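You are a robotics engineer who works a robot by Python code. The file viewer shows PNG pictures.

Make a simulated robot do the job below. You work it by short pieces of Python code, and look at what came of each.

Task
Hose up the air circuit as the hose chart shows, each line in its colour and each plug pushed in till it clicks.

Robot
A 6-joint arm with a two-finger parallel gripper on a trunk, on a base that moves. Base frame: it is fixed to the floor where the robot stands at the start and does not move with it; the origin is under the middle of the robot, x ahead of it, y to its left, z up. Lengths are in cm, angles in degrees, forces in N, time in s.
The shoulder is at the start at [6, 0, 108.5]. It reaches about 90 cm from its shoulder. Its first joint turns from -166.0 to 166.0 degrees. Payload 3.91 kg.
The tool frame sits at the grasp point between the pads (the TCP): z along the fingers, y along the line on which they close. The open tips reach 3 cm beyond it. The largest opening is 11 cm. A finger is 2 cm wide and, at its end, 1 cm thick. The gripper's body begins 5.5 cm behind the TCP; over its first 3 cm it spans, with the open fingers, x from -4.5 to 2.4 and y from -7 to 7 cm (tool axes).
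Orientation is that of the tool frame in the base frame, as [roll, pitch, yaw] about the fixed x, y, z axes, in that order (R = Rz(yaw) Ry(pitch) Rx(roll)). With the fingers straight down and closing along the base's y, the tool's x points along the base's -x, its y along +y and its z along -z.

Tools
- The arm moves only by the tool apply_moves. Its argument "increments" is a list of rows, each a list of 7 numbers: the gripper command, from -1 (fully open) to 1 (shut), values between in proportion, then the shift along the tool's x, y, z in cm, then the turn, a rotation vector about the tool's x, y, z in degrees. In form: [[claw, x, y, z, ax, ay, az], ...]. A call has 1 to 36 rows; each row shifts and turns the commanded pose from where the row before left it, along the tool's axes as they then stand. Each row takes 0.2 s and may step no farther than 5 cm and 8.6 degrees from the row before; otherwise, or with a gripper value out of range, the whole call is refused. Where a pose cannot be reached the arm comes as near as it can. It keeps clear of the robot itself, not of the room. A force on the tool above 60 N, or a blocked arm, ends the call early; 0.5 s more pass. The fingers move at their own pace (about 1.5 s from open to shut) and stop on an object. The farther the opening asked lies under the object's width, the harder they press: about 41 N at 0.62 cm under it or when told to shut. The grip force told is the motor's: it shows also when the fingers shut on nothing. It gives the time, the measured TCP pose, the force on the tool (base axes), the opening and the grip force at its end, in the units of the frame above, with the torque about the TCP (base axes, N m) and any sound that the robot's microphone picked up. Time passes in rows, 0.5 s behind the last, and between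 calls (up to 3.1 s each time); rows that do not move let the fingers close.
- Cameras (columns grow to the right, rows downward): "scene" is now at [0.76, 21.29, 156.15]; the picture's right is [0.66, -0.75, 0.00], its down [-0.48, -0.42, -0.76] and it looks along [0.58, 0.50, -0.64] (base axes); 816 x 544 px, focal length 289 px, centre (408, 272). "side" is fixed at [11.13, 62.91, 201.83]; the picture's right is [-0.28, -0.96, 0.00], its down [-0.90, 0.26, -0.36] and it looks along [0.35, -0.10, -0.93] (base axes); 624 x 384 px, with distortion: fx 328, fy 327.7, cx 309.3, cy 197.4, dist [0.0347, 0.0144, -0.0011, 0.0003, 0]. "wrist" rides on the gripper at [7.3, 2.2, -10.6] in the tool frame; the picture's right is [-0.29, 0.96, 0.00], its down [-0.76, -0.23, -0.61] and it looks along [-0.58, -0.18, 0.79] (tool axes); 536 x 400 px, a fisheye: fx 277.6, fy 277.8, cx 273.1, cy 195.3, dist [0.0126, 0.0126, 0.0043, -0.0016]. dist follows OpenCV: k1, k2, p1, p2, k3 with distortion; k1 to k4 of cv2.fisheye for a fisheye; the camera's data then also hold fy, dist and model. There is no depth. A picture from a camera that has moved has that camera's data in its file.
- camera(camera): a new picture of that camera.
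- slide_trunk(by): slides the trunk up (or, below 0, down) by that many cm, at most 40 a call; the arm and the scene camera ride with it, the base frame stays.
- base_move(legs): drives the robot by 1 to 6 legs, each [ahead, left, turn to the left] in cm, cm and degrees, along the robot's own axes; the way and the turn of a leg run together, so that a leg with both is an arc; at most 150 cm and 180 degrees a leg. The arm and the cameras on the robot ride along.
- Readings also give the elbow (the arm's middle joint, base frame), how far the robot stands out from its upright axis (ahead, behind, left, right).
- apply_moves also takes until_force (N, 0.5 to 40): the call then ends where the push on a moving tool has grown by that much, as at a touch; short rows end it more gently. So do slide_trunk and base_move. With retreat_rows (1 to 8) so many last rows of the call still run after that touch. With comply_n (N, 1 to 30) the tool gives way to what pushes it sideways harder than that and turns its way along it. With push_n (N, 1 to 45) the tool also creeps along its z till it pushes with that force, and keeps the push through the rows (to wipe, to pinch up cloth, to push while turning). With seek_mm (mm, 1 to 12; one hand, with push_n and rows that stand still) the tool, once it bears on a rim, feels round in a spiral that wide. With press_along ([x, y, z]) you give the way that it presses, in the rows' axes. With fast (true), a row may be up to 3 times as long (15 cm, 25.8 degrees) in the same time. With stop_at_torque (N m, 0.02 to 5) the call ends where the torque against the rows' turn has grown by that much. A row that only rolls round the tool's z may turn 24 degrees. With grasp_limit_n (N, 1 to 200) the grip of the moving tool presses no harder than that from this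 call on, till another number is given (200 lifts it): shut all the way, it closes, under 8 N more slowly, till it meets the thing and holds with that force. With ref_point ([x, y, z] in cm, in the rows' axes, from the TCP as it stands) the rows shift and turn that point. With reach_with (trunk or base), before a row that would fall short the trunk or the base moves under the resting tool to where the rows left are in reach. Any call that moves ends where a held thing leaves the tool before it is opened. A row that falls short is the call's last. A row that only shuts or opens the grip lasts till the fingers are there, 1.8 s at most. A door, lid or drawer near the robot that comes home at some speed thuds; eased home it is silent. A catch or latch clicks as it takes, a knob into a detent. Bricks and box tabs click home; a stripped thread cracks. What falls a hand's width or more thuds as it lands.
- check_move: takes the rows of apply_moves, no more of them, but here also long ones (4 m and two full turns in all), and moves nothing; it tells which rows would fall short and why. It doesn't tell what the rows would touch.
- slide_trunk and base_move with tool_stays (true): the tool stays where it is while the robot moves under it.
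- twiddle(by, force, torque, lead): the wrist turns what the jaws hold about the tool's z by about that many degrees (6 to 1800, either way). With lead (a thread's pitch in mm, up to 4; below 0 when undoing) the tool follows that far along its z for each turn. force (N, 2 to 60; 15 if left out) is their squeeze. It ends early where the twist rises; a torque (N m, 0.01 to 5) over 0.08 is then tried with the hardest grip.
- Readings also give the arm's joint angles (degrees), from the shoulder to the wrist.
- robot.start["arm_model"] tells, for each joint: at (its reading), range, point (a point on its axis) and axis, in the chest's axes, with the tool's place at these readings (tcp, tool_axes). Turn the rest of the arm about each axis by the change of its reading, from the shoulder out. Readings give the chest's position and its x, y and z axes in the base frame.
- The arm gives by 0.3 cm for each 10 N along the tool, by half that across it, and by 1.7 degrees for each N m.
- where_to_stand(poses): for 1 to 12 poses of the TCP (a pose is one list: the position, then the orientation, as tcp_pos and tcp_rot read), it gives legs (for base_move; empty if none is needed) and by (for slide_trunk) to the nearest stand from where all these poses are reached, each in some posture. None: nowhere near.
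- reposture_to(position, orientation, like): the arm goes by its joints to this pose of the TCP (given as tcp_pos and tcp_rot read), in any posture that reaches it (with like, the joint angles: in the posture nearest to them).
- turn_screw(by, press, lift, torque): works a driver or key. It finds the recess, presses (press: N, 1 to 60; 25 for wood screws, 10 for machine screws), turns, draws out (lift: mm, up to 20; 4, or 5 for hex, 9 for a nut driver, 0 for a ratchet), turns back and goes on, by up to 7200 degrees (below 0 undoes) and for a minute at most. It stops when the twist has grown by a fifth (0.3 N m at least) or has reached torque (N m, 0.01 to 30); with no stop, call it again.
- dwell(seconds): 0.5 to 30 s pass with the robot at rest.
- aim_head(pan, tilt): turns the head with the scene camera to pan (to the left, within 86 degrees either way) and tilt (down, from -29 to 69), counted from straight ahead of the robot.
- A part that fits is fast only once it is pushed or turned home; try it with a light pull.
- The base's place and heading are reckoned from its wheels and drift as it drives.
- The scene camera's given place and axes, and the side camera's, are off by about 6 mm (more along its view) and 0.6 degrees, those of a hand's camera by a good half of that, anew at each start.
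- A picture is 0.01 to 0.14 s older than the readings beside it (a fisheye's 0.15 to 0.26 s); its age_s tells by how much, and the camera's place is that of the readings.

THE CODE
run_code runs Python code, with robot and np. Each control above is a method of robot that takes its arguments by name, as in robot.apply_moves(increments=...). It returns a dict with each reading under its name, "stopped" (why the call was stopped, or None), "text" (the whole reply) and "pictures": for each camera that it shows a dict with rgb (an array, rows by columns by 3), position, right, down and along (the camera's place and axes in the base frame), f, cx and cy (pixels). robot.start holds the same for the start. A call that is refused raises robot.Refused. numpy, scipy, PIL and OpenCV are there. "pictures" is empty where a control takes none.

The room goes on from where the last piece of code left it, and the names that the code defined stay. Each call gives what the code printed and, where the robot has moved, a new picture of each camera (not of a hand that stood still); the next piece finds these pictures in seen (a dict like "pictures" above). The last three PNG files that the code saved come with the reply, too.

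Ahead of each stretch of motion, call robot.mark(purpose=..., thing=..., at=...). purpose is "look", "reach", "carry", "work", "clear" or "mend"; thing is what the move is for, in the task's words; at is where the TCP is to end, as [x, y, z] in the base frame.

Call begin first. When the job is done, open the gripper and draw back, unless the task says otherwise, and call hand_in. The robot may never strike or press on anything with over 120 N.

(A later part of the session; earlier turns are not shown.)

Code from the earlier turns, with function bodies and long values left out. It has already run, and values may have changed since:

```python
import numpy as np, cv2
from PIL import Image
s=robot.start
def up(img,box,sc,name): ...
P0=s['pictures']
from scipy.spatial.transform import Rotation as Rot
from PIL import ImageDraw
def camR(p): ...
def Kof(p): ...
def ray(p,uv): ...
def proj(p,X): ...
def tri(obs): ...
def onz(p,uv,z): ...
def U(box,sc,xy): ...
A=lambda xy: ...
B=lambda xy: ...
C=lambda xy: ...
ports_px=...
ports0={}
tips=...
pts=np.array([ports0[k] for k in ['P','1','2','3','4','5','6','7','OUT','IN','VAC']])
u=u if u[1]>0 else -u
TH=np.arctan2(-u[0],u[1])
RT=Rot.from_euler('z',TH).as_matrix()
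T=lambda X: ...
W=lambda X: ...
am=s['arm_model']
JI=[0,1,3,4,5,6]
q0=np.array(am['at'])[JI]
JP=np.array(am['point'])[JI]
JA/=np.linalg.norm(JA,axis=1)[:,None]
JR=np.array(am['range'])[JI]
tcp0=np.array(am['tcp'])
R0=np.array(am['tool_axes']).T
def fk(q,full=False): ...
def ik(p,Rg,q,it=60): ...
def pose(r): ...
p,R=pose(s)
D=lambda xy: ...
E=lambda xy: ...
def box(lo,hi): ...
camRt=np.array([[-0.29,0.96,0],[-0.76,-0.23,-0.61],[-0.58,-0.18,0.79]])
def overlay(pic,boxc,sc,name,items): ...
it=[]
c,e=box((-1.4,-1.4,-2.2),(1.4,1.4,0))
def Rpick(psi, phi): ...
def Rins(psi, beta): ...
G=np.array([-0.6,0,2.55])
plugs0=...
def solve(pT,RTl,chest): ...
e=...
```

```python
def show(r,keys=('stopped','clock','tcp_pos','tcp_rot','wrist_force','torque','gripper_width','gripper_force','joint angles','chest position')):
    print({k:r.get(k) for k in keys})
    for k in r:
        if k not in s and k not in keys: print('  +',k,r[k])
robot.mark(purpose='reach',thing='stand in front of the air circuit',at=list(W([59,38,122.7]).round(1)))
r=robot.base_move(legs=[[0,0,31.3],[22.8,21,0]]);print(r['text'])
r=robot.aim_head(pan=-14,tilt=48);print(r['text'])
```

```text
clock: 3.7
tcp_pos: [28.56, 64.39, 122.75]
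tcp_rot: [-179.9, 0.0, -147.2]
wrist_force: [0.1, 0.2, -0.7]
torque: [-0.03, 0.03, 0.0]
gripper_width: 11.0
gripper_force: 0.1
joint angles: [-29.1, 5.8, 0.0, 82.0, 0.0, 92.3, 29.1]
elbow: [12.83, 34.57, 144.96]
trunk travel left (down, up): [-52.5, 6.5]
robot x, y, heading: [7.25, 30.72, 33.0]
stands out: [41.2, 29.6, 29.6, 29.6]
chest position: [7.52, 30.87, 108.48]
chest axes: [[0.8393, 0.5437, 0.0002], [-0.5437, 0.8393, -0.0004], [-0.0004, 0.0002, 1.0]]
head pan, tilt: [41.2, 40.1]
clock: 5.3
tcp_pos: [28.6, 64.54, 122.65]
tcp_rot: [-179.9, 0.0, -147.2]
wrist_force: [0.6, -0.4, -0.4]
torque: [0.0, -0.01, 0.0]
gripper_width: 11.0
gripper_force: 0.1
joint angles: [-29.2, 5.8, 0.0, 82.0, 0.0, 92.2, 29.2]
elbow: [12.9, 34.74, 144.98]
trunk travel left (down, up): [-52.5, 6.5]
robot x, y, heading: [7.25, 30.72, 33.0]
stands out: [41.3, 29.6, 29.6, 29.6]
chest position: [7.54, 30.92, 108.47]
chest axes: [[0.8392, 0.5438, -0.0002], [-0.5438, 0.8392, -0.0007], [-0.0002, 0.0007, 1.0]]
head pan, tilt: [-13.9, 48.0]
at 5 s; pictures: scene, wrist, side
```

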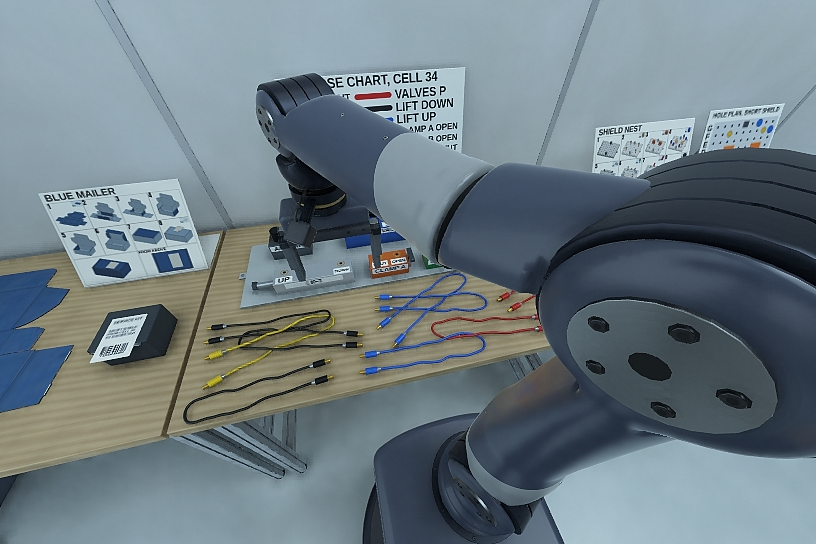

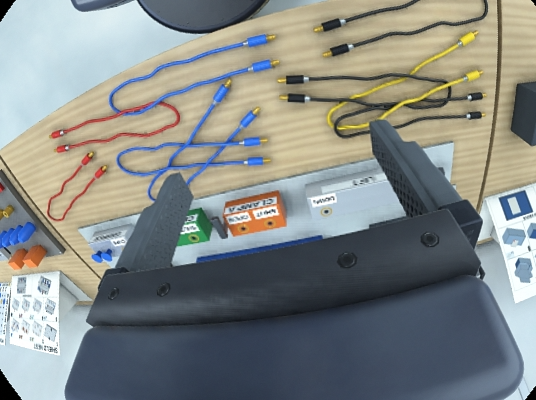

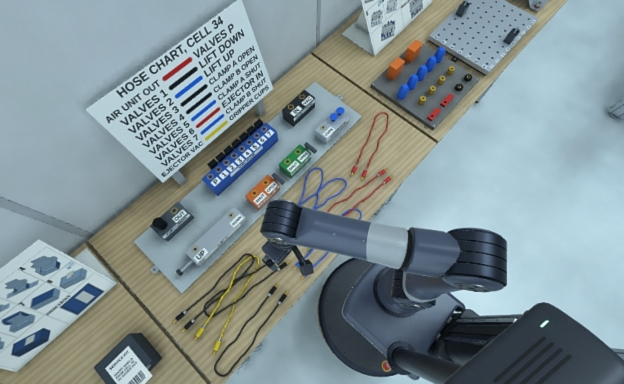

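```python
def snap(cam,n=4):
    ps=[robot.camera(camera=cam) for _ in range(n)]
    pics=[q['pictures'][cam] for q in ps]
    out=dict(pics[-1]);out['rgb']=np.mean([q['rgb'] for q in pics],0).round().astype(np.uint8)
    out['reading']={k:v for k,v in ps[-1].items() if k not in('pictures',)}
    return out
w1=snap('wrist');s1=snap('scene');d1=snap('side')
print(w1['reading']); print({k:v for k,v in w1.items() if k not in('rgb','reading')});print({k:v for k,v in s1.items() if k not in('rgb','reading')})
up(w1['rgb'],(40,20,300,230),5.5,'a.png')
up(w1['rgb'],(260,0,500,160),6,'b.png')
up(s1['rgb'],(175,260,555,430),4,'c.png')
```

```text
{'stopped': None, 'text': 'taken', 'taken': ''}
{'position': array([ 21.39,  62.52, 133.33]), 'right': array([-0.2774,  0.9607, -0.0029]), 'down': array([0.7623, 0.2219, 0.6079]), 'along': array([ 0.5847,  0.1664, -0.794 ]), 'f': 277.6, 'cx': 273.1, 'cy': 195.3, 'fy': 277.8, 'dist': array([ 0.0126,  0.0126,  0.0043, -0.0016]), 'model': 'fisheye', 'age_s': 0.24}
{'position': array([  1.96,  43.14, 154.97]), 'right': array([ 3.256e-01, -9.455e-01,  7.000e-04]), 'down': array([-0.7021, -0.2423, -0.6695]), 'along': array([ 0.6332,  0.2175, -0.7428]), 'f': 288.6, 'cx': 408.0, 'cy': 272.0, 'age_s': 0.023}
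at 5 s; pictures: a.png, b.png, c.png
```

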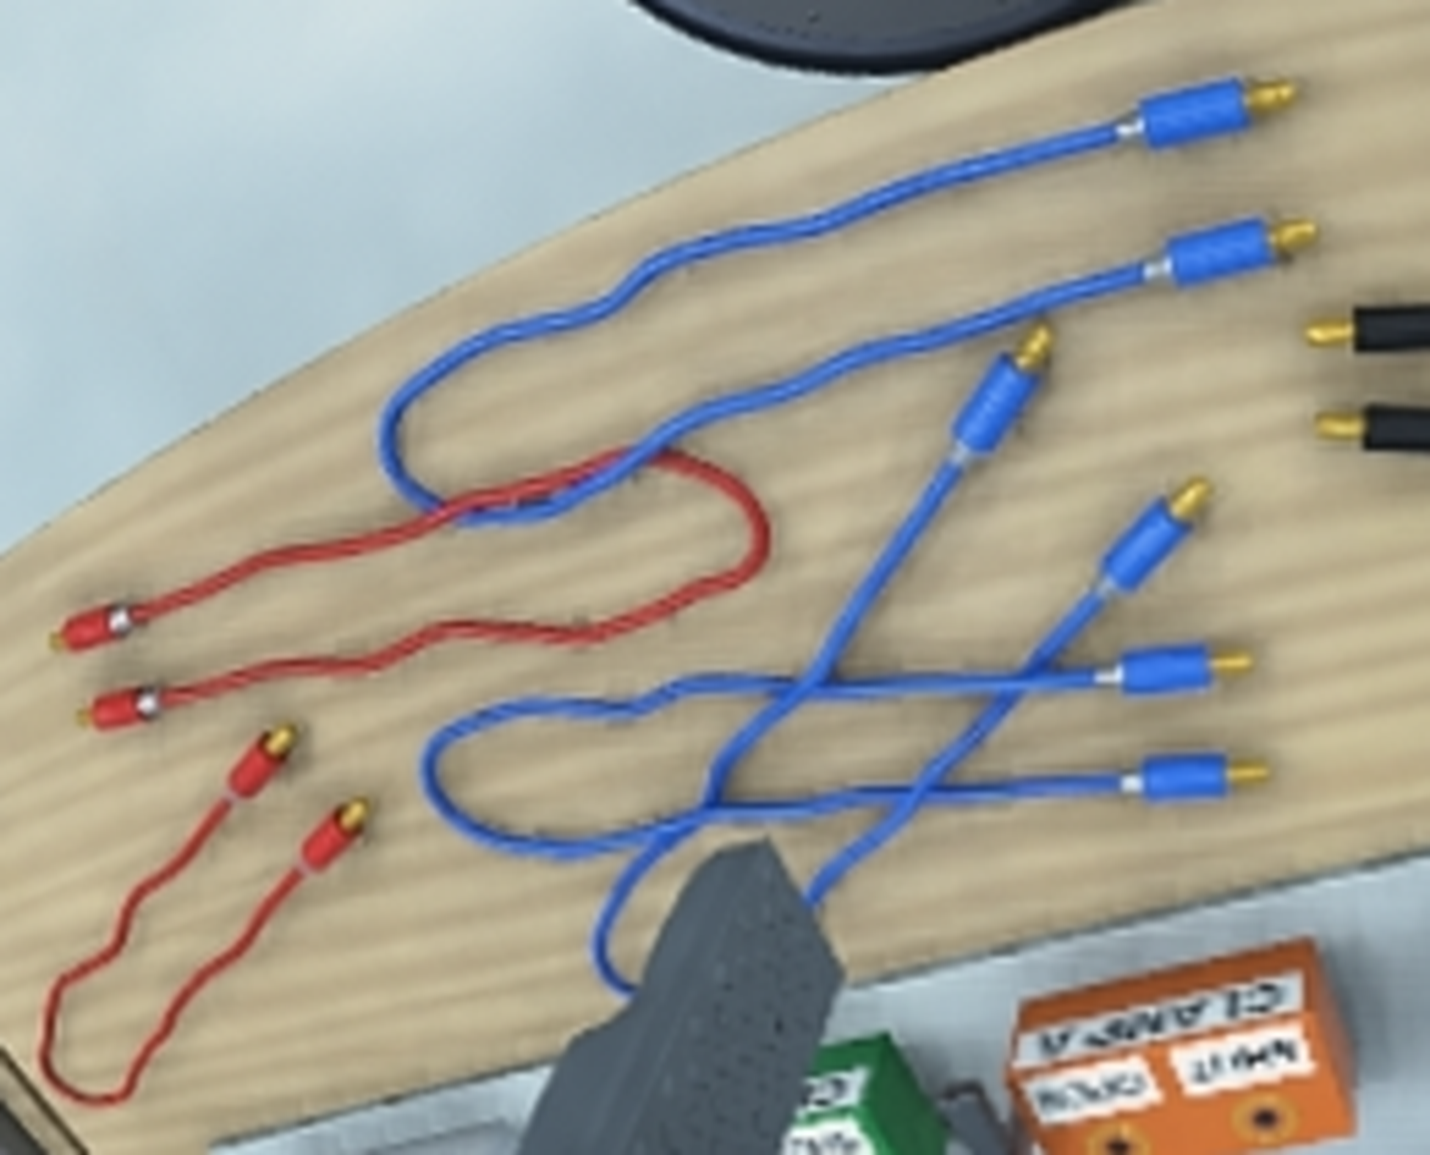

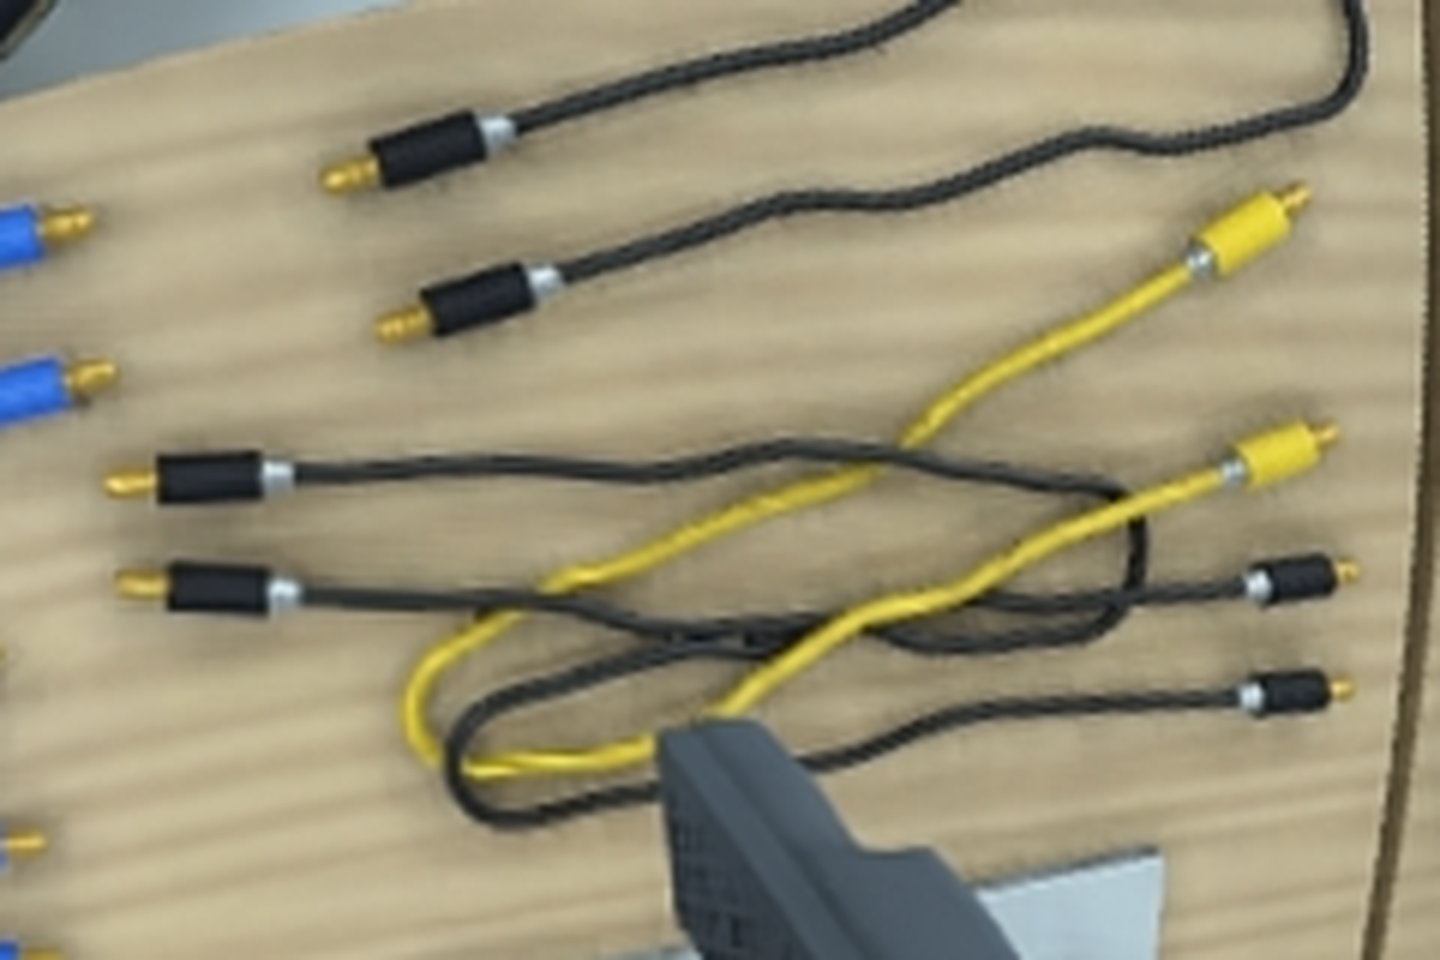

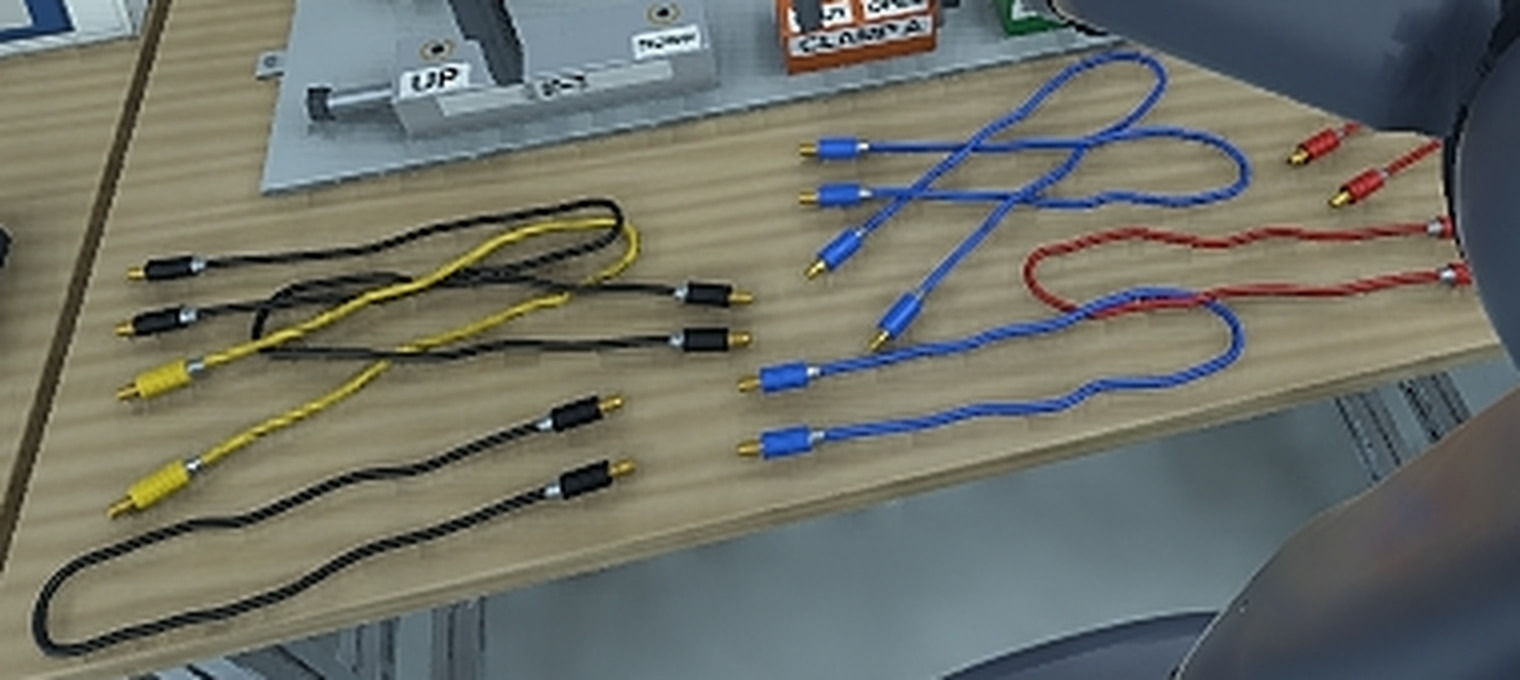

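```python
Wa=lambda xy:U((40,20),5.5,xy); Wb=lambda xy:U((260,0),6,xy); Sc=lambda xy:U((175,260),4,xy)
o1={'b3b':(Wa((1297,91)),Sc((738,451))),'b3a':(Wa((1317,231)),Sc((738,386))),'b2b':(Wa((1045,324)),Sc((871,350))),'b2a':(Wa((1206,481)),Sc((808,276))),'b1b':(Wa((1253,661)),Sc((799,198))),'b1a':(Wa((1270,771)),Sc((799,150))),
'r1b':(Wa((288,727)),Sc((1331,206))),'r1a':(Wa((360,801)),Sc((1288,163))),
'k3b':(Wb((321,180)),Sc((635,465))),'k3a':(Wb((375,330)),Sc((623,401))),'k2b':(Wb((106,484)),Sc((751,339))),'k2a':(Wb((114,583)),Sc((753,297))),'yb':(Wb((1309,189)),Sc((109,514))),'ya':(Wb((1338,431)),Sc((118,396))),'k1b':(Wb((1360,570)),Sc((117,330))),'k1a':(Wb((1354,688)),Sc((128,274)))}
for k,(a,b) in o1.items():
    X,e=tri([(w1,a),(s1,b)]);X0,_=tri([(P0['scene'],B(tips[k][0])),(P0['side'],C(tips[k][1]))]);print(k,T(X).round(2),np.round(e,2),'old',T(X0).round(2), 'wrist@89.2',T(onz(w1,a,89.2)).round(2))
for k,a in {'r2b':Wa((52,641)),'r2a':Wa((80,716))}.items(): print(k,T(onz(w1,a,89.2)).round(2))
# plug size
for a in [(1297,91),(1247,101),(1143,121),(1117,130),(1190,84),(1201,137)]:print(T(onz(w1,Wa(a),89.2)).round(2))
for a in [(106,484),(158,480),(262,476),(294,473),(210,453),(210,502)]:print(T(onz(w1,Wb(a),89.2)).round(2))
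```

```text
b3b [54.74 41.21 86.82] [0.14 0.14] old [53.76 39.29 89.49] wrist@89.2 [54.51 41.39 89.2 ]
b3a [59.03 40.72 86.66] [0.08 0.08] old [57.73 38.76 89.41] wrist@89.2 [58.56 40.87 89.2 ]
b2b [59.45 32.08 87.05] [0.06 0.06] old [58.47 30.44 89.37] wrist@89.2 [59.02 32.6  89.2 ]
b2a [65.93 35.24 86.67] [0.07 0.07] old [64.38 33.28 89.62] wrist@89.2 [65.08 35.68 89.2 ]
b1b [72.71 34.9  86.25] [0.02 0.02] old [70.46 33.07 89.34] wrist@89.2 [71.33 35.37 89.2 ]
b1a [77.14 34.28 86.08] [0. 0.] old [74.81 32.37 89.24] wrist@89.2 [75.4  34.79 89.2 ]
r1b [63.17 -1.47 87.52] [0.05 0.05] old [61.57 -2.21 89.77] wrist@89.2 [62.75  0.09 89.2 ]
r1a [67.02  0.15 87.91] [0.02 0.02] old [65.69 -0.94 89.58] wrist@89.2 [66.59  1.32 89.2 ]
k3b [55.06 47.25 87.2 ] [0.12 0.12] old [54.47 45.31 89.28] wrist@89.2 [54.86 47.15 89.2 ]
k3a [59.47 47.82 86.89] [0.1 0.1] old [58.59 45.84 89.23] wrist@89.2 [59.03 47.63 89.2 ]
k2b [62.1  39.57 86.65] [0.1 0.1] old [60.86 37.83 89.14] wrist@89.2 [61.45 39.8  89.2 ]
k2a [64.89 39.06 87.07] [0.09 0.09] old [63.58 37.35 89.27] wrist@89.2 [64.21 39.29 89.2 ]
yb [58.56 76.94 87.92] [0.32 0.32] old [58.32 74.01 89.48] wrist@89.2 [58.48 76.33 89.2 ]
ya [66.32 78.28 87.78] [0.32 0.32] old [65.81 75.11 89.33] wrist@89.2 [66.03 77.52 89.2 ]
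k1b [70.98 79.23 88.16] [0.36 0.36] old [70.58 76.42 89.01] wrist@89.2 [70.78 78.79 89.2 ]
k1a [75.32 79.56 88.07] [0.34 0.34] old [74.93 76.58 88.61] wrist@89.2 [74.99 78.99 89.2 ]
r2b [55.46 -8.96 89.2 ]
r2a [58.7 -9.9 89.2]
[54.51 41.39 89.2 ]
[54.42 40.   89.2 ]
[54.15 37.09 89.2 ]
[54.19 36.33 89.2 ]
[53.52 38.63 89.2 ]
[55.06 38.49 89.2 ]
[61.45 39.8  89.2 ]
[61.69 41.16 89.2 ]
[62.26 43.86 89.2 ]
[62.38 44.71 89.2 ]
[61.31 42.67 89.2 ]
[62.63 42.35 89.2 ]
at 5 s; pictures: none, as the robot has not moved
```

```python
from scipy.ndimage import gaussian_filter1d
G=np.array([-0.55,0,2.5])      # where the plug axis crosses the pads (tool frame)
def claw(w): return float(np.clip(1-2*w/11,-1,1))
def st2pose(st):
    R=RT@Rpick(st[3],st[4]); return W(st[:3])-R@G,R
def pose2st(p,R):
    Rt=RT.T@R; y=Rt[:,1]; psi=np.degrees(np.arctan2(y[0],-y[1]))%360
    d=np.array([np.cos(np.radians(psi)),np.sin(np.radians(psi)),0]); phi=np.degrees(np.arctan2(Rt[:,2]@d,-Rt[2,2]))
    return np.r_[T(p+R@G),psi,phi]
class S: pass
S.last=r; S.cmd=pose(r); S.w=11.0; S.log=[]
def cur(): return pose2st(*S.cmd)
def path(wps,vp=4.2,vr=8.0,smooth=3.0,ramp=2.5,end_slow=1.0):
    # wps: rows [a,l,z,psi,phi,width]; starts from the commanded state
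    c=np.r_[cur(),S.w]; wps=np.array(wps,float)
    c[3]+=360*np.round((wps[0,3]-c[3])/360)
    P=np.vstack([c,wps]); pts=[P[0]]
    for a,b in zip(P[:-1],P[1:]):
        L=max(np.linalg.norm(b[:3]-a[:3]),np.hypot(b[3]-a[3],b[4]-a[4])*0.4,0.05); n=max(2,int(L/0.1))
        pts+=list(a+(b-a)*np.linspace(0,1,n+1)[1:,None])
    pts=np.array(pts)
    if smooth>0 and len(wps)>1:
        k=min(int(smooth*10*4),len(pts)-1)
        ext=np.vstack([2*pts[0]-pts[k:0:-1],pts,2*pts[-1]-pts[-2:-k-2:-1]])
        pts=gaussian_filter1d(ext,min(smooth*10,k/4),axis=0,mode='nearest')[k:k+len(pts)]
        pts[0]=P[0];pts[-1]=P[-1]
    ps=[st2pose(x) for x in pts]; pp=np.array([x[0] for x in ps]); RR=Rot.from_matrix(np.array([x[1] for x in ps]))
    cost=np.r_[0,np.cumsum(np.maximum(np.maximum(np.linalg.norm(np.diff(pp,axis=0),axis=1)/vp,np.degrees((RR[:-1].inv()*RR[1:]).magnitude())/vr),1e-6))]
    n=1
    while True:
        i=np.arange(n)+.5; v=np.minimum(1,np.minimum((i+.3)/ramp,(n-i+.1)/(ramp*end_slow)))
        if v.sum()>=cost[-1]:break
        n+=1
    sv=np.cumsum(v)/v.sum()*cost[-1]
    return np.array([np.interp(sv,cost,pts[:,j]) for j in range(6)]).T
def rows_of(sts,start=None,shut=False):
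    p,R=start or S.cmd; rows=[]
    for x in sts:
        p2,R2=st2pose(x)
        rows.append([claw(x[5])]+list(R.T@(p2-p))+list(Rot.from_matrix(R.T@R2).as_rotvec(degrees=True))); p,R=p2,R2
    return [[float(v) for v in q] for q in rows],(p,R)
def joints(sts,verbose=True):
    ch=np.array(S.last['chest position']);CA=np.array(S.last['chest axes']);q=np.array(S.last['joint angles'])[JI];Q=[q];E=[]
    for x in sts:
        p,R=st2pose(x);q,e=ik(CA@(p-ch),CA@R,q);Q.append(q);E.append(e)
    Q=np.array(Q)
    if verbose: print('n',len(sts),'qend',Q[-1].round(0),'min',Q.min(0).round(0),'max',Q.max(0).round(0),'maxstep',np.abs(np.diff(Q,axis=0)).max(0).round(0),'err',round(max(E),2))
    return Q
def report(r):
    m=pose2st(*pose(r))
    print('t',r['clock'],'stop',r['stopped'],'| meas',m.round(2),'d',(m-cur()).round(2),'| F',T(r['wrist_force']).round(1),'Tq',T(r['torque']).round(2),'w',r['gripper_width'],r['gripper_force'],'| q',r['joint angles'],'chest z',r['chest position'][2])
    for k in r:
        if k not in s: print('   +',k,r[k])
def run(sts,**kw):
    sts=np.array(sts,float)
    for i in range(0,len(sts),36):
        rows,end=rows_of(sts[i:i+36])
        r=robot.apply_moves(increments=rows,**kw);S.last=r;S.log.append(r);S.w=float(sts[i:i+36][-1,5])
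        S.cmd=end; report(r)
        if r['stopped'] or kw.get('push_n') or kw.get('comply_n'):
            S.cmd=pose(r)
            if r['stopped']:break
    return r
def mark(purpose,thing,st): robot.mark(purpose=purpose,thing=thing,at=[float(v) for v in st2pose(st)[0].round(1)])
print(cur())
sts=path([[58.8,-3,104,255,45,3.0],[58.8,-6.8,96.5,268,55,2.4]])
joints(sts);print(robot.check_move(increments=rows_of(sts)[0])['text'])
mark('reach','red hose, first plug',sts[-1]);r=run(sts)
```

```text
[ 5.86359665e+01  4.01255728e+01  1.20150004e+02  1.81330794e+02
 -1.03345190e-17]
n 15 qend [ 21.  34. 115. -83.  52. -39.] min [-29.   6.  82. -83.  52. -62.] max [ 21.  34. 115.   1.  96.  29.] maxstep [ 6.  5.  5. 14.  8. 13.] err 0.01
every row is in reach
t 8.8 stop None | meas [ 58.89  -7.03  96.83 268.45  55.  ] d [ 0.09 -0.23  0.33  0.45  0.  ] | F [-0.8  0.8  0. ] Tq [-0.02 -0.01  0.  ] w 2.4 0.0 | q [21.0, 33.6, 0.0, 114.4, -83.2, 51.8, -40.1] chest z 108.42
   + joints allow a turn about the tool's z of [210.0, -130.0]
at 9 s; pictures: scene, wrist, side
```

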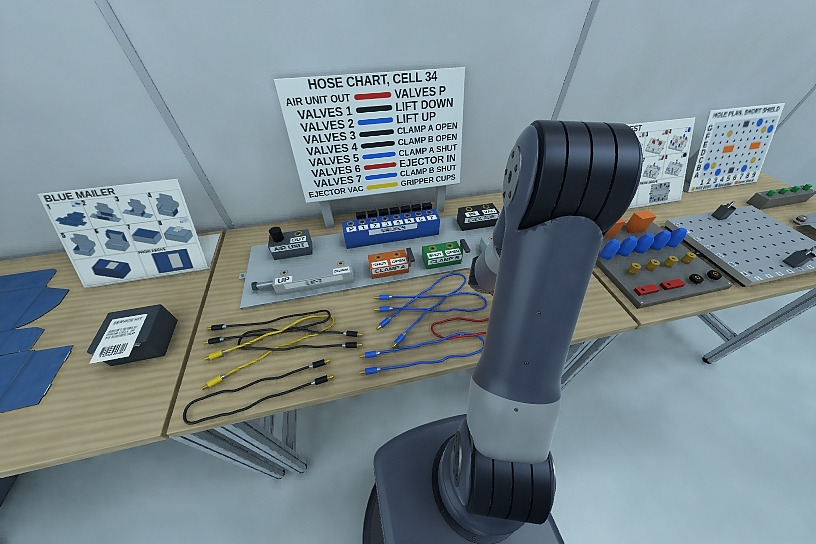

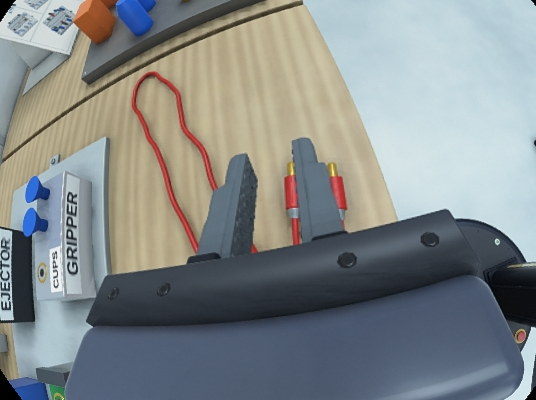

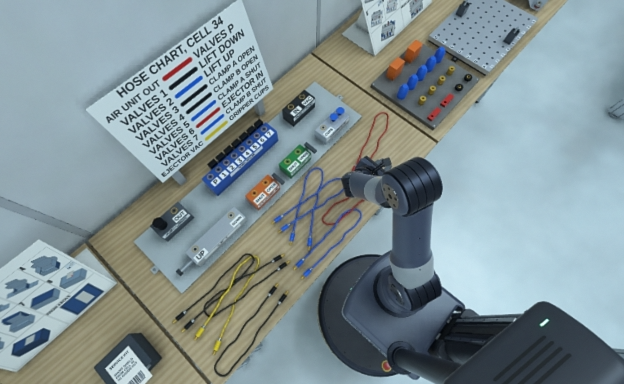

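```python
w2=snap('wrist');s2=snap('scene');r2_=r
def fkpose(r):
    ch=np.array(r['chest position']);CA=np.array(r['chest axes']);p,R=fk(np.array(r['joint angles'])[JI]);return ch+CA.T@p,CA.T@R
print(pose2st(*fkpose(r)).round(2),pose2st(*pose(r)).round(2))
def mount(pic,r):
    p,R=pose(r);return R.T@(pic['position']-p),camR(pic)@R
print(mount(w2,r)[0],mount(P0['wrist'],s)[0]);print(mount(w2,r)[1].round(4));print(mount(P0['wrist'],s)[1].round(4))
print(s1['position'],s2['position'],s1['along'],s2['along'])
up(w2['rgb'],(210,120,370,260),8,'a.png')
up(s2['rgb'],(235,190,515,320),5.5,'b.png')
up(w2['rgb'],(0,0,536,400),2.5,'c.png')
```

```text
[ 58.99  -6.99  96.65 268.23  54.95] [ 58.89  -7.03  96.83 268.45  55.  ]
[  7.30743731   2.10478002 -10.51647094] [  7.23871638   2.12       -10.71738239]
[[-0.2904  0.9569 -0.0016]
 [-0.76   -0.2317 -0.6072]
 [-0.5814 -0.1751  0.7946]]
[[-2.896e-01  9.572e-01  8.000e-04]
 [-7.594e-01 -2.292e-01 -6.090e-01]
 [-5.827e-01 -1.769e-01  7.932e-01]]
[  1.96  43.14 154.97] [  2.06  43.08 154.98] [ 0.6332  0.2175 -0.7428] [ 0.6328  0.2177 -0.7431]
at 9 s; pictures: a.png, b.png, c.png
```

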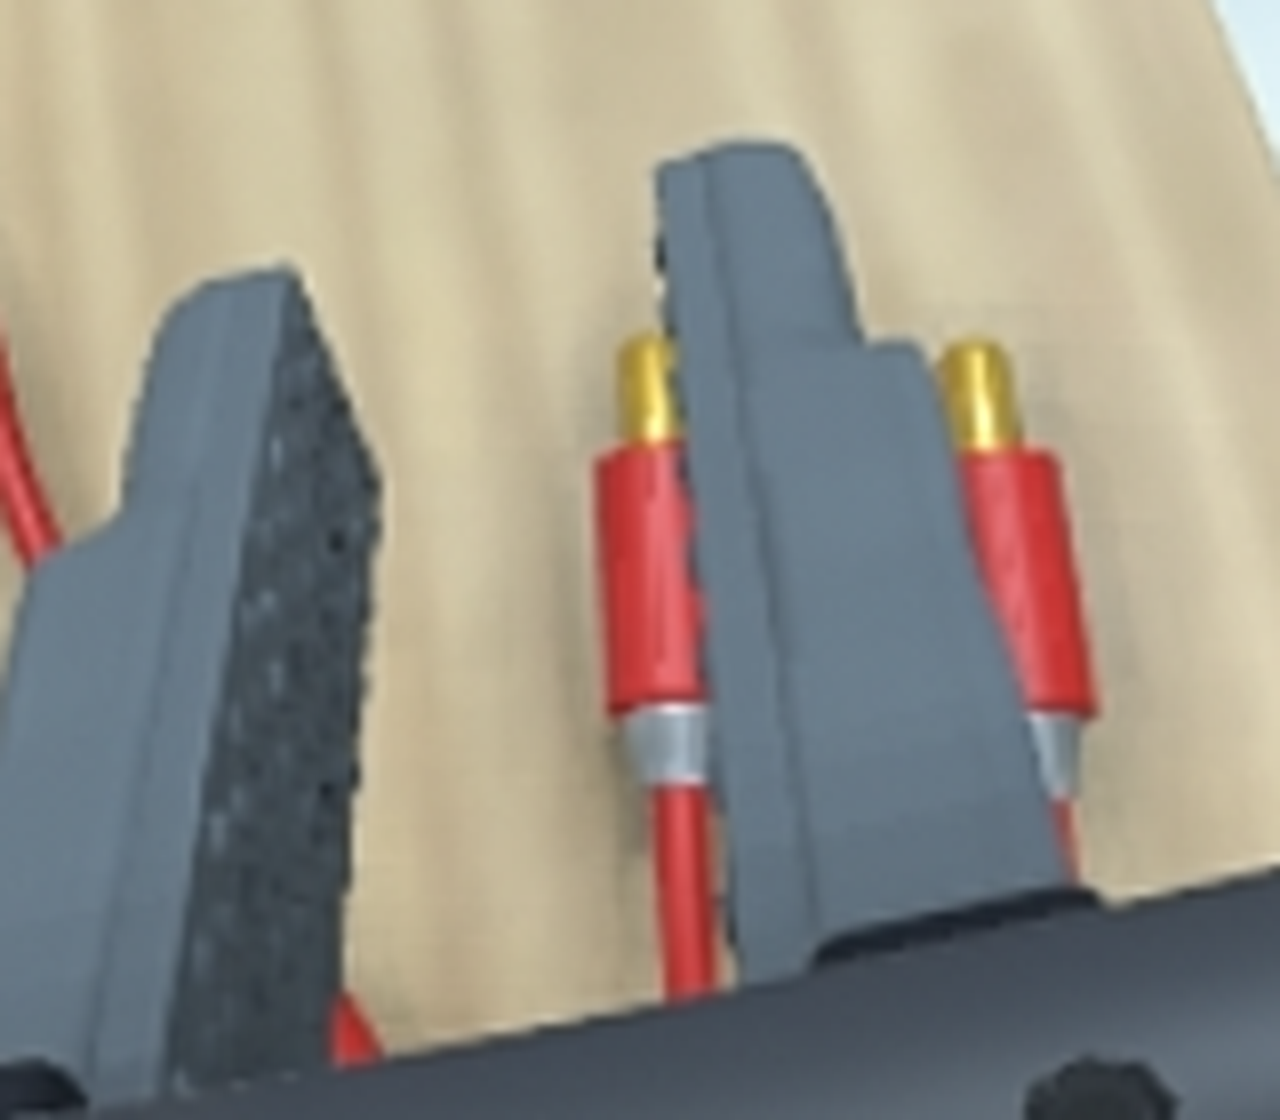

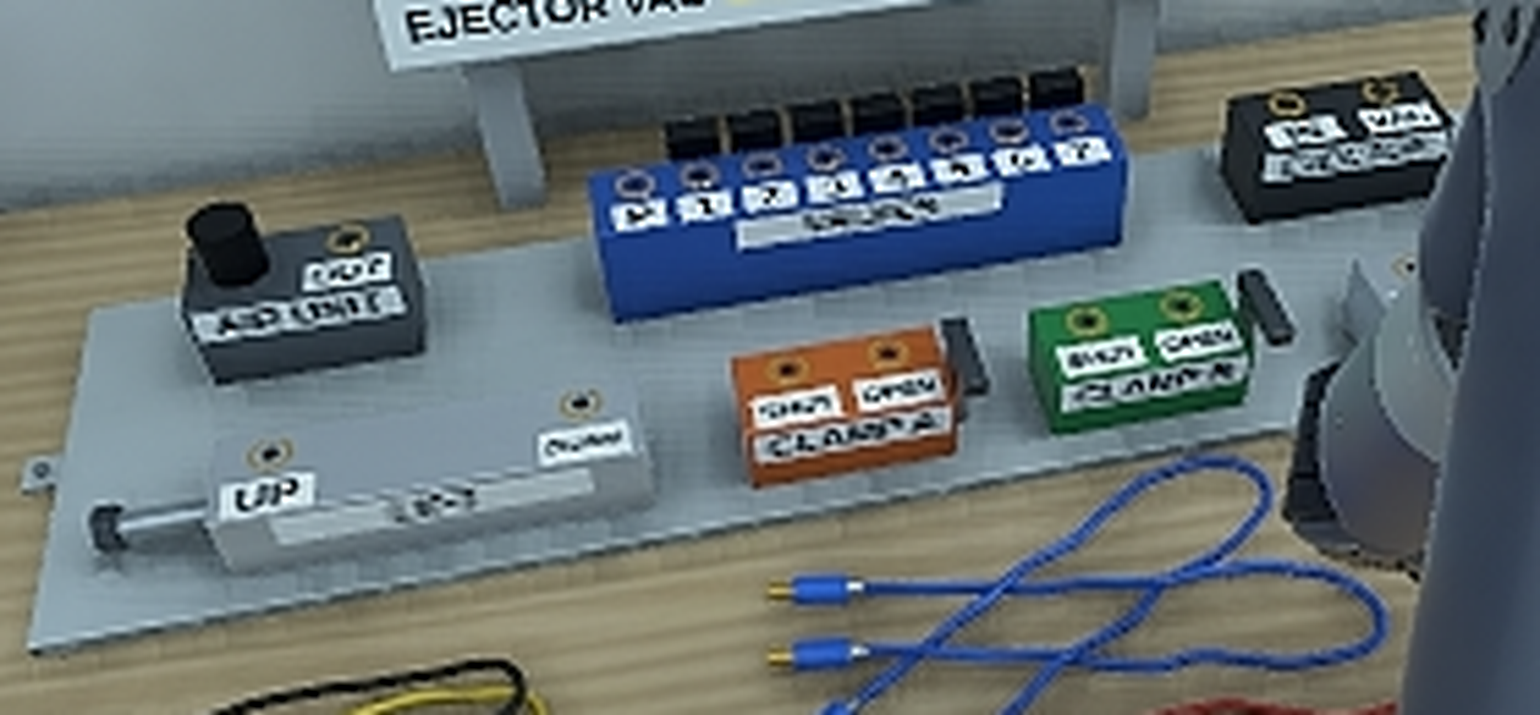

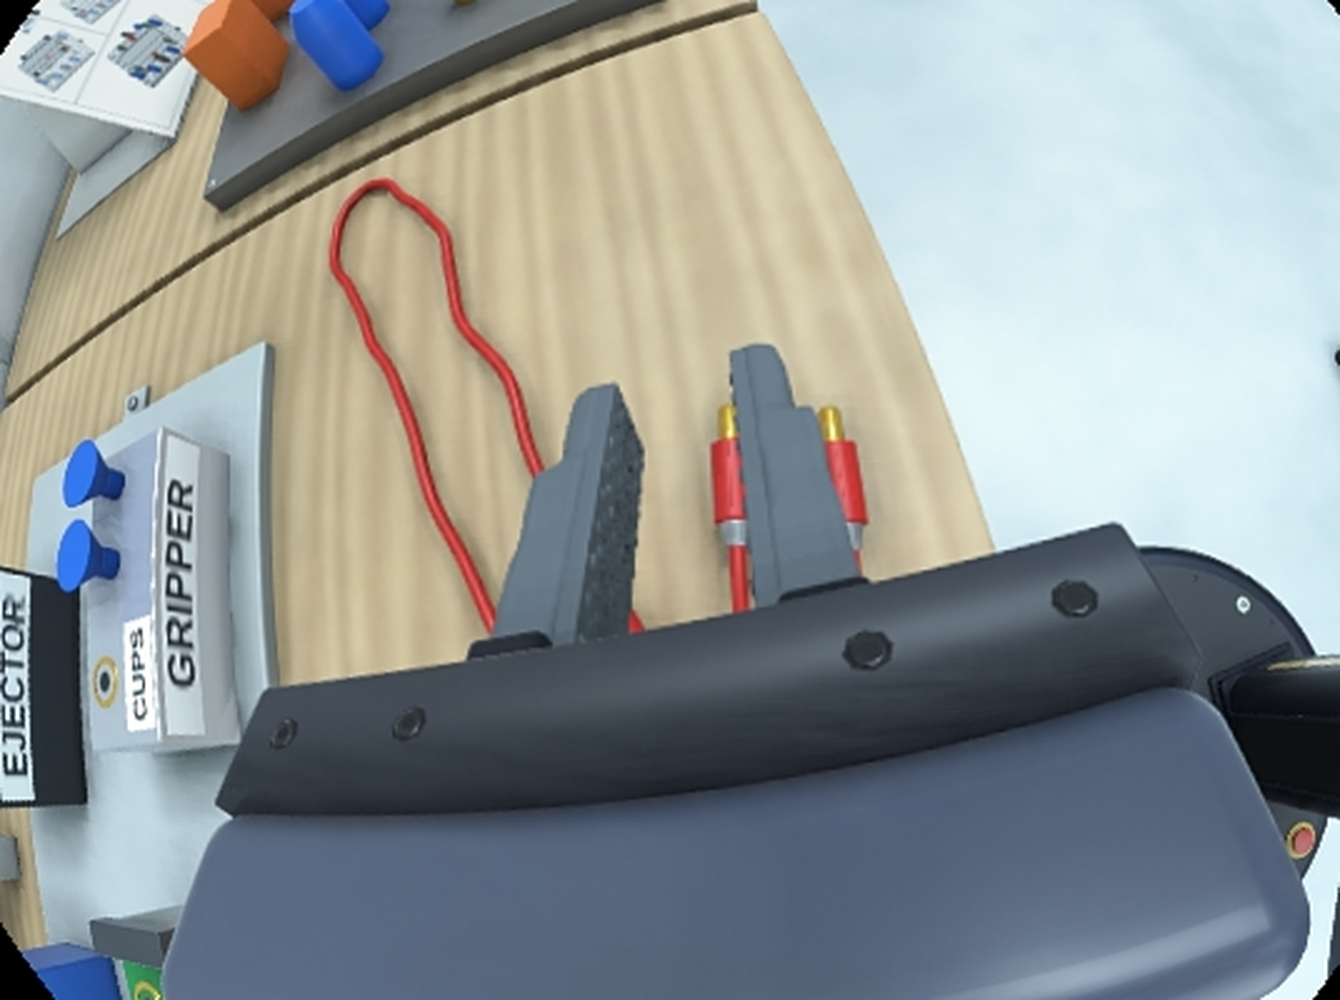

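```python
from scipy.optimize import least_squares
MR0=np.array([[-0.2900,0.9570,-0.0004],[-0.7597,-0.2305,-0.6081],[-0.5820,-0.1760,0.7939]]);u_,_,v_=np.linalg.svd(MR0);MR0=u_@v_
Mt0=np.array([7.28,2.15,-10.6])
def fused(r,pic=None):
    # tool pose from the TCP reading and the hand camera's reading
    p,R=pose(r);ps=[p];Rs=[R]
    pic=pic or r['pictures'].get('wrist')
    if pic is not None:
        R2=camR(pic).T@MR0;Rs.append(R2)
        Rm=Rot.from_matrix(np.array(Rs)).mean().as_matrix();ps.append(pic['position']-Rm@Mt0)
    return np.mean(ps,0),Rot.from_matrix(np.array(Rs)).mean().as_matrix()
def mkcam(base,pos,Rc):
    c={k:v for k,v in base.items() if k!='reading'};c['position']=pos;c['right'],c['down'],c['along']=Rc;return c
def rv(v):return Rot.from_rotvec(np.radians(v)).as_matrix()
def wcam(base,p,R,m): return mkcam(base,p+R@(Mt0+m[:3]),rv(m[3:6])@MR0@R.T)
def ccam(base,c): return mkcam(base,base['position']+c[:3],rv(c[3:6])@camR(base))
views={}  # name: dict(kind,pic,pose,obs{name:(uv,sigma)})
def addv(n,kind,pic,obs,ps=None,sg=0.5): views[n]=dict(kind=kind,pic=pic,pose=ps,obs={k:(np.array(v,float),sg) for k,v in obs.items()})
addv('s0','free',P0['scene'],{**{k:A(v[0]) for k,v in ports_px.items()},**{k:B(v[0]) for k,v in tips.items()}},sg=0.4)
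addv('side','free',d1,{**{k:C(v[1]) for k,v in ports_px.items()},**{k:C(v[1]) for k,v in tips.items()}},sg=0.4)
Sb=lambda xy:U((235,190),5.5,xy)
addv('s2','scene',s2,{**{k:v[1] for k,v in o1.items()},**{k:Sb(v) for k,v in {'OUT':(347,239),'P':(635,184),'1':(700,174),'2':(763,166),'3':(826,157),'4':(887,148),'5':(948,139),'6':(1009,130),'7':(1068,122),'IN':(1287,102),'VAC':(1381,91),'UP':(269,453),'DOWN':(582,403),'AS':(789,370),'AO':(889,353),'BS':(1087,320),'BO':(1181,304)}.items()}},sg=0.35)
def darkspot(img,uv,rad=2.2):
    g=img.astype(float).sum(2);uv=np.array(uv,float)
    for _ in range(5):
        x0,y0=int(round(uv[0])),int(round(uv[1]));n=int(rad+2)
        ys,xs=np.mgrid[y0-n:y0+n+1,x0-n:x0+n+1];pa=g[ys,xs];m=np.clip(rad+.5-np.hypot(xs-uv[0],ys-uv[1]),0,1)
        v=pa[m>0];wt=np.clip(v.min()+0.6*(np.percentile(v,80)-v.min())-pa,0,None)*m
        uv=np.array([(wt*xs).sum(),(wt*ys).sum()])/wt.sum()
    return uv
W3=lambda xy:U((0,0),2.5,xy); W2=lambda xy:U((210,120),8,xy)
r1_={'tcp_pos':[28.6,64.54,122.65],'tcp_rot':[-179.9,0,-147.2]}
addv('w1','wrist',w1,{**{k:v[0] for k,v in o1.items()},'r2b':Wa((52,641)),'r2a':Wa((80,716)),'AS':darkspot(w1['rgb'],Wa((1265,1117))),'AO':darkspot(w1['rgb'],Wa((1118,1148))),'DOWN':darkspot(w1['rgb'],(326,211))},fused(r1_,w1))
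addv('w2','wrist',w2,{'r2a':W2((643,335)),'r2b':W2((972,340)),'CUPS':darkspot(w2['rgb'],W3((105,682)),3.5)},fused(r2_,w2),sg=0.6)
addv('w0','free',P0['wrist'],{'r2b':W3((785,361)),'r2a':W3((806,398)),'b2b':W3((1239,29)),'b2a':W3((1297,74)),'b1b':W3((1321,144)),'b1a':W3((1330,188)),'BS':W3((1235,446)),'BO':W3((1185,485)),'AO':W3((1328,366)),'7':W3((1257,568)),'6':W3((1286,545)),'5':W3((1315,522))},sg=0.6)
fing=[((1,-5.5),W3((447,430))),((-1,-5.5),W3((484,491))),((1,5.5),W3((924,305))),((1,-1.2),W2((290,264))),((-1,-1.2),W2((382,484))),((1,1.2),W2((656,165)))]
PN=list(ports_px);TN=list(tips)
extra=[]  # (point, target xyz in table frame, sigma xyz)
def BA(verbose=True,usef=True):
    vn=list(views);names=sorted({k for v in views.values() for k in v['obs']})
    X0=np.array([S.pts.get(k) if k in S.pts else tri([(v['pic'],v['obs'][k][0]) for v in views.values() if k in v['obs']])[0] for k in names])
    nv=len(vn)
    def unpack(x): return x[:6],x[6:8],x[8:8+6*nv].reshape(nv,6),x[8+6*nv:].reshape(-1,3)
    def cams(m,cv):
        out={}
        for n,c in zip(vn,cv):
            v=views[n]
            if v['kind']=='wrist': out[n]=wcam(v['pic'],v['pose'][0]+c[:3],rv(c[3:])@v['pose'][1],m)
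            else: out[n]=ccam(v['pic'],c)
        return out
    def res(x,info=False):
        m,fg,cv,X=unpack(x);cs=cams(m,cv);o=[m[:3]/0.25,m[3:]/0.35,(fg-[1,3])/[0.05,0.2]]
        for n,c in zip(vn,cv):
            v=views[n];sg={'wrist':(0.06,0.08),'scene':(0.7,0.6),'free':(3,2)}[v['kind']];o+=[c[:3]/sg[0],c[3:]/sg[1]]
            ks=list(v['obs']);e=proj(cs[n],X[[names.index(k) for k in ks]])-np.array([v['obs'][k][0] for k in ks])
            if info:print(n,c.round(2),'rms',np.sqrt((e**2).mean()).round(2),'worst',ks[np.abs(e).max(1).argmax()],np.abs(e).max().round(1))
            o.append((e/np.array([v['obs'][k][1] for k in ks])[:,None]).ravel())
        if usef:
            c=wcam(w1,np.zeros(3),np.eye(3),m);e=proj(c,[[a*fg[0],b,fg[1]] for (a,b),_ in fing])-np.array([u for _,u in fing]);o.append(e.ravel()/1.0)
            if info:print('finger',e.round(1).tolist(),fg)
        XT=X@RT;g=lambda ks:XT[[names.index(k) for k in ks]]
        z=g(TN)[:,2];o.append((z-z.mean())/0.05)
        V=g(['P','1','2','3','4','5','6','7']);o.append(np.diff(V,2,axis=0).ravel()/0.01);o.append((V[:,2]-V[:,2].mean())/0.01)
        Fr=g(['UP','DOWN','AS','AO','BS','BO','CUPS']);o.append((Fr[:,2]-Fr[:,2].mean())/0.1)
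        Bk=g(['OUT','IN','VAC']);o.append((Bk[:,2]-Bk[:,2].mean())/0.1)
        dv=V[0,:2]-V[-1,:2];nn=np.array([dv[1],-dv[0]])/np.linalg.norm(dv)
        t=Fr[:,:2]@nn;o.append((t-t.mean())/0.05);o.append((Bk[:,:2]-V[:,:2].mean(0))@nn/0.05)
        for k,tg,sg in extra:o.append((g([k])[0]-tg)/sg)
        return np.concatenate(o)
    x0=np.r_[np.zeros(6),1,3,np.zeros(6*nv),X0.ravel()]
    sol=least_squares(res,x0,loss='soft_l1',f_scale=1.5,max_nfev=25,x_scale='jac')
    m,fg,cv,X=unpack(sol.x);S.m=m;S.cams=cams(m,cv);S.pts=dict(zip(names,X));S.cv=dict(zip(vn,cv))
    cov=np.linalg.pinv(sol.jac.T@sol.jac);sd=np.sqrt(np.diag(cov));sm,_,_,sX=unpack(sd)
    if verbose:
        res(sol.x,True);print('mount',m.round(2),'+-',sm.round(2))
        for k in PN+TN[:0]:print(k,T(S.pts[k]).round(2),sX[names.index(k)].round(2))
        print('tip z',np.mean([S.pts[k][2] for k in TN]).round(2))
S.pts={}
import time;t0=time.time();BA();print(time.time()-t0)
for k in TN:print(k,T(S.pts[k]).round(2))
```

```text
s0 [-0.2   1.05  0.06 -0.12  0.33  0.12] rms 0.25 worst b1b 0.7
side [0.   1.41 0.45 0.54 0.31 0.52] rms 0.31 worst r2a 0.9
s2 [-0.12  0.92  0.05 -0.08 -0.42 -0.21] rms 0.14 worst k2a 0.4
w1 [-0.2   0.17  0.01 -0.06 -0.04  0.02] rms 0.31 worst r1a 0.7
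w2 [-0.05  0.01  0.01  0.02 -0.   -0.07] rms 0.44 worst CUPS 0.7
w0 [-0.44  1.22 -0.16  0.5   0.01  0.6 ] rms 0.23 worst b2a 0.5
finger [[0.3, 0.4], [-0.2, 0.5], [-0.1, -0.7], [1.3, -0.7], [1.1, -0.4], [-1.5, 0.1]] [0.95472591 2.61747388]
mount [0.18 0.21 0.12 0.49 0.46 0.08] +- [0.08 0.06 0.18 0.28 0.17 0.19]
OUT [101.4   54.71  95.11] [0.31 0.35 0.33]
P [101.5   38.02  96.16] [0.29 0.27 0.31]
1 [101.52  34.21  96.16] [0.29 0.25 0.31]
2 [101.55  30.41  96.16] [0.29 0.24 0.31]
3 [101.57  26.6   96.16] [0.29 0.23 0.31]
4 [101.59  22.8   96.16] [0.29 0.22 0.31]
5 [101.62  18.99  96.16] [0.3  0.21 0.31]
6 [101.64  15.19  96.16] [0.3  0.2  0.31]
7 [101.67  11.38  96.16] [0.31 0.19 0.31]
IN [101.76  -3.12  95.14] [0.35 0.19 0.34]
VAC [101.8   -9.46  95.12] [0.37 0.2  0.33]
UP [86.47 58.64 93.64] [0.28 0.32 0.3 ]
DOWN [86.57 42.59 93.64] [0.25 0.24 0.3 ]
AS [86.63 31.36 93.62] [0.23 0.2  0.3 ]
AO [86.67 25.77 93.64] [0.23 0.18 0.3 ]
BS [86.75 14.41 93.66] [0.23 0.17 0.3 ]
BO [86.79  8.75 93.67] [0.24 0.16 0.3 ]
CUPS [86.86 -5.19 93.6 ] [0.26 0.15 0.27]
tip z 88.8
3.9607760906219482
k1a [75.17 78.86 88.8 ]
k1b [70.96 78.67 88.8 ]
ya [66.2  77.5  88.81]
yb [58.67 76.33 88.81]
k2a [64.3  39.22 88.81]
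k2b [61.48 39.71 88.79]
k3a [59.09 47.71 88.8 ]
k3b [54.93 47.2  88.81]
b1a [75.58 34.51 88.8 ]
b1b [71.43 35.14 88.8 ]
b2a [65.17 35.44 88.8 ]
b2b [59.09 32.38 88.79]
b3a [58.51 40.79 88.79]
b3b [54.45 41.28 88.79]
r1a [66.69  0.72 88.81]
r1b [62.69 -0.62 88.81]
r2a [ 58.75 -10.96  88.8 ]
r2b [55.35 -9.88 88.8 ]
at 9 s; pictures: none, as the robot has not moved
```

```python
from scipy.ndimage import map_coordinates
from scipy.optimize import minimize
S.zp=88.8
def wnow(r=None,n=3):
    r=r or S.last;pic=snap('wrist',n);p,R=fused(r,pic);c=wcam(pic,p,R,S.m);c['tool']=(p,R);c['raw']=pic;return c
def ortho(c,ctr,half,z,px=900,name='a.png',marks=(),grid=1.0,half_l=None):
    hl=half_l or half;k=px/(2*max(half,hl));H=int(2*half*k);Wd=int(2*hl*k)
    aa=ctr[0]+half-(np.arange(H)+.5)/k;ll=ctr[1]+hl-(np.arange(Wd)+.5)/k
    Ag,Lg=np.meshgrid(aa,ll,indexing='ij');X=W(np.c_[Ag.ravel(),Lg.ravel(),np.full(Ag.size,z)])
    uv=proj(c,X).astype(np.float32).reshape(H,Wd,2)
    im=Image.fromarray(cv2.remap(c['rgb'],uv[...,0],uv[...,1],cv2.INTER_CUBIC));d=ImageDraw.Draw(im,'RGBA')
    f=lambda a,l:((ctr[1]+hl-l)*k,(ctr[0]+half-a)*k)
    if grid:
        for a in np.arange(np.ceil((ctr[0]-half)/grid)*grid,ctr[0]+half,grid):d.line([(0,f(a,0)[1]),(Wd,f(a,0)[1])],fill=(255,255,255,50));d.text((2,f(a,0)[1]-5),'%g'%a,fill=(255,0,255,255))
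        for l in np.arange(np.ceil((ctr[1]-hl)/grid)*grid,ctr[1]+hl,grid):d.line([(f(0,l)[0],0),(f(0,l)[0],H)],fill=(255,255,255,50));d.text((f(0,l)[0]-5,2),'%g'%l,fill=(255,0,255,255))
    for m in marks:d.line([f(*q[:2]) for q in m],fill=(0,255,0,255))
    if name:im.save(name)
    return im
LB,LT,LF,RB,RTp=2.8,1.4,0.8,0.7,0.35
def plug_outline(x):
    d=np.array([np.cos(np.radians(x[2])),np.sin(np.radians(x[2]))]);n=np.array([-d[1],d[0]]);o=np.array(x[:2])
    q=[(LB/2+LT,RTp),(LB/2,RTp),(LB/2,RB),(-LB/2,RB),(-LB/2,.5),(-LB/2-LF,.3)]
    q=q+[(a,-b) for a,b in q[::-1]]+q[:1];return [o+a*d+b*n for a,b in q]
c=wnow();ortho(c,(57.3,-7.5),4.5,S.zp,px=1100,marks=[plug_outline((58.8,-8.15,269)),plug_outline((55.45,-7.1,268))]);c_h1=c
```

```text
at 9 s; pictures: a.png
```

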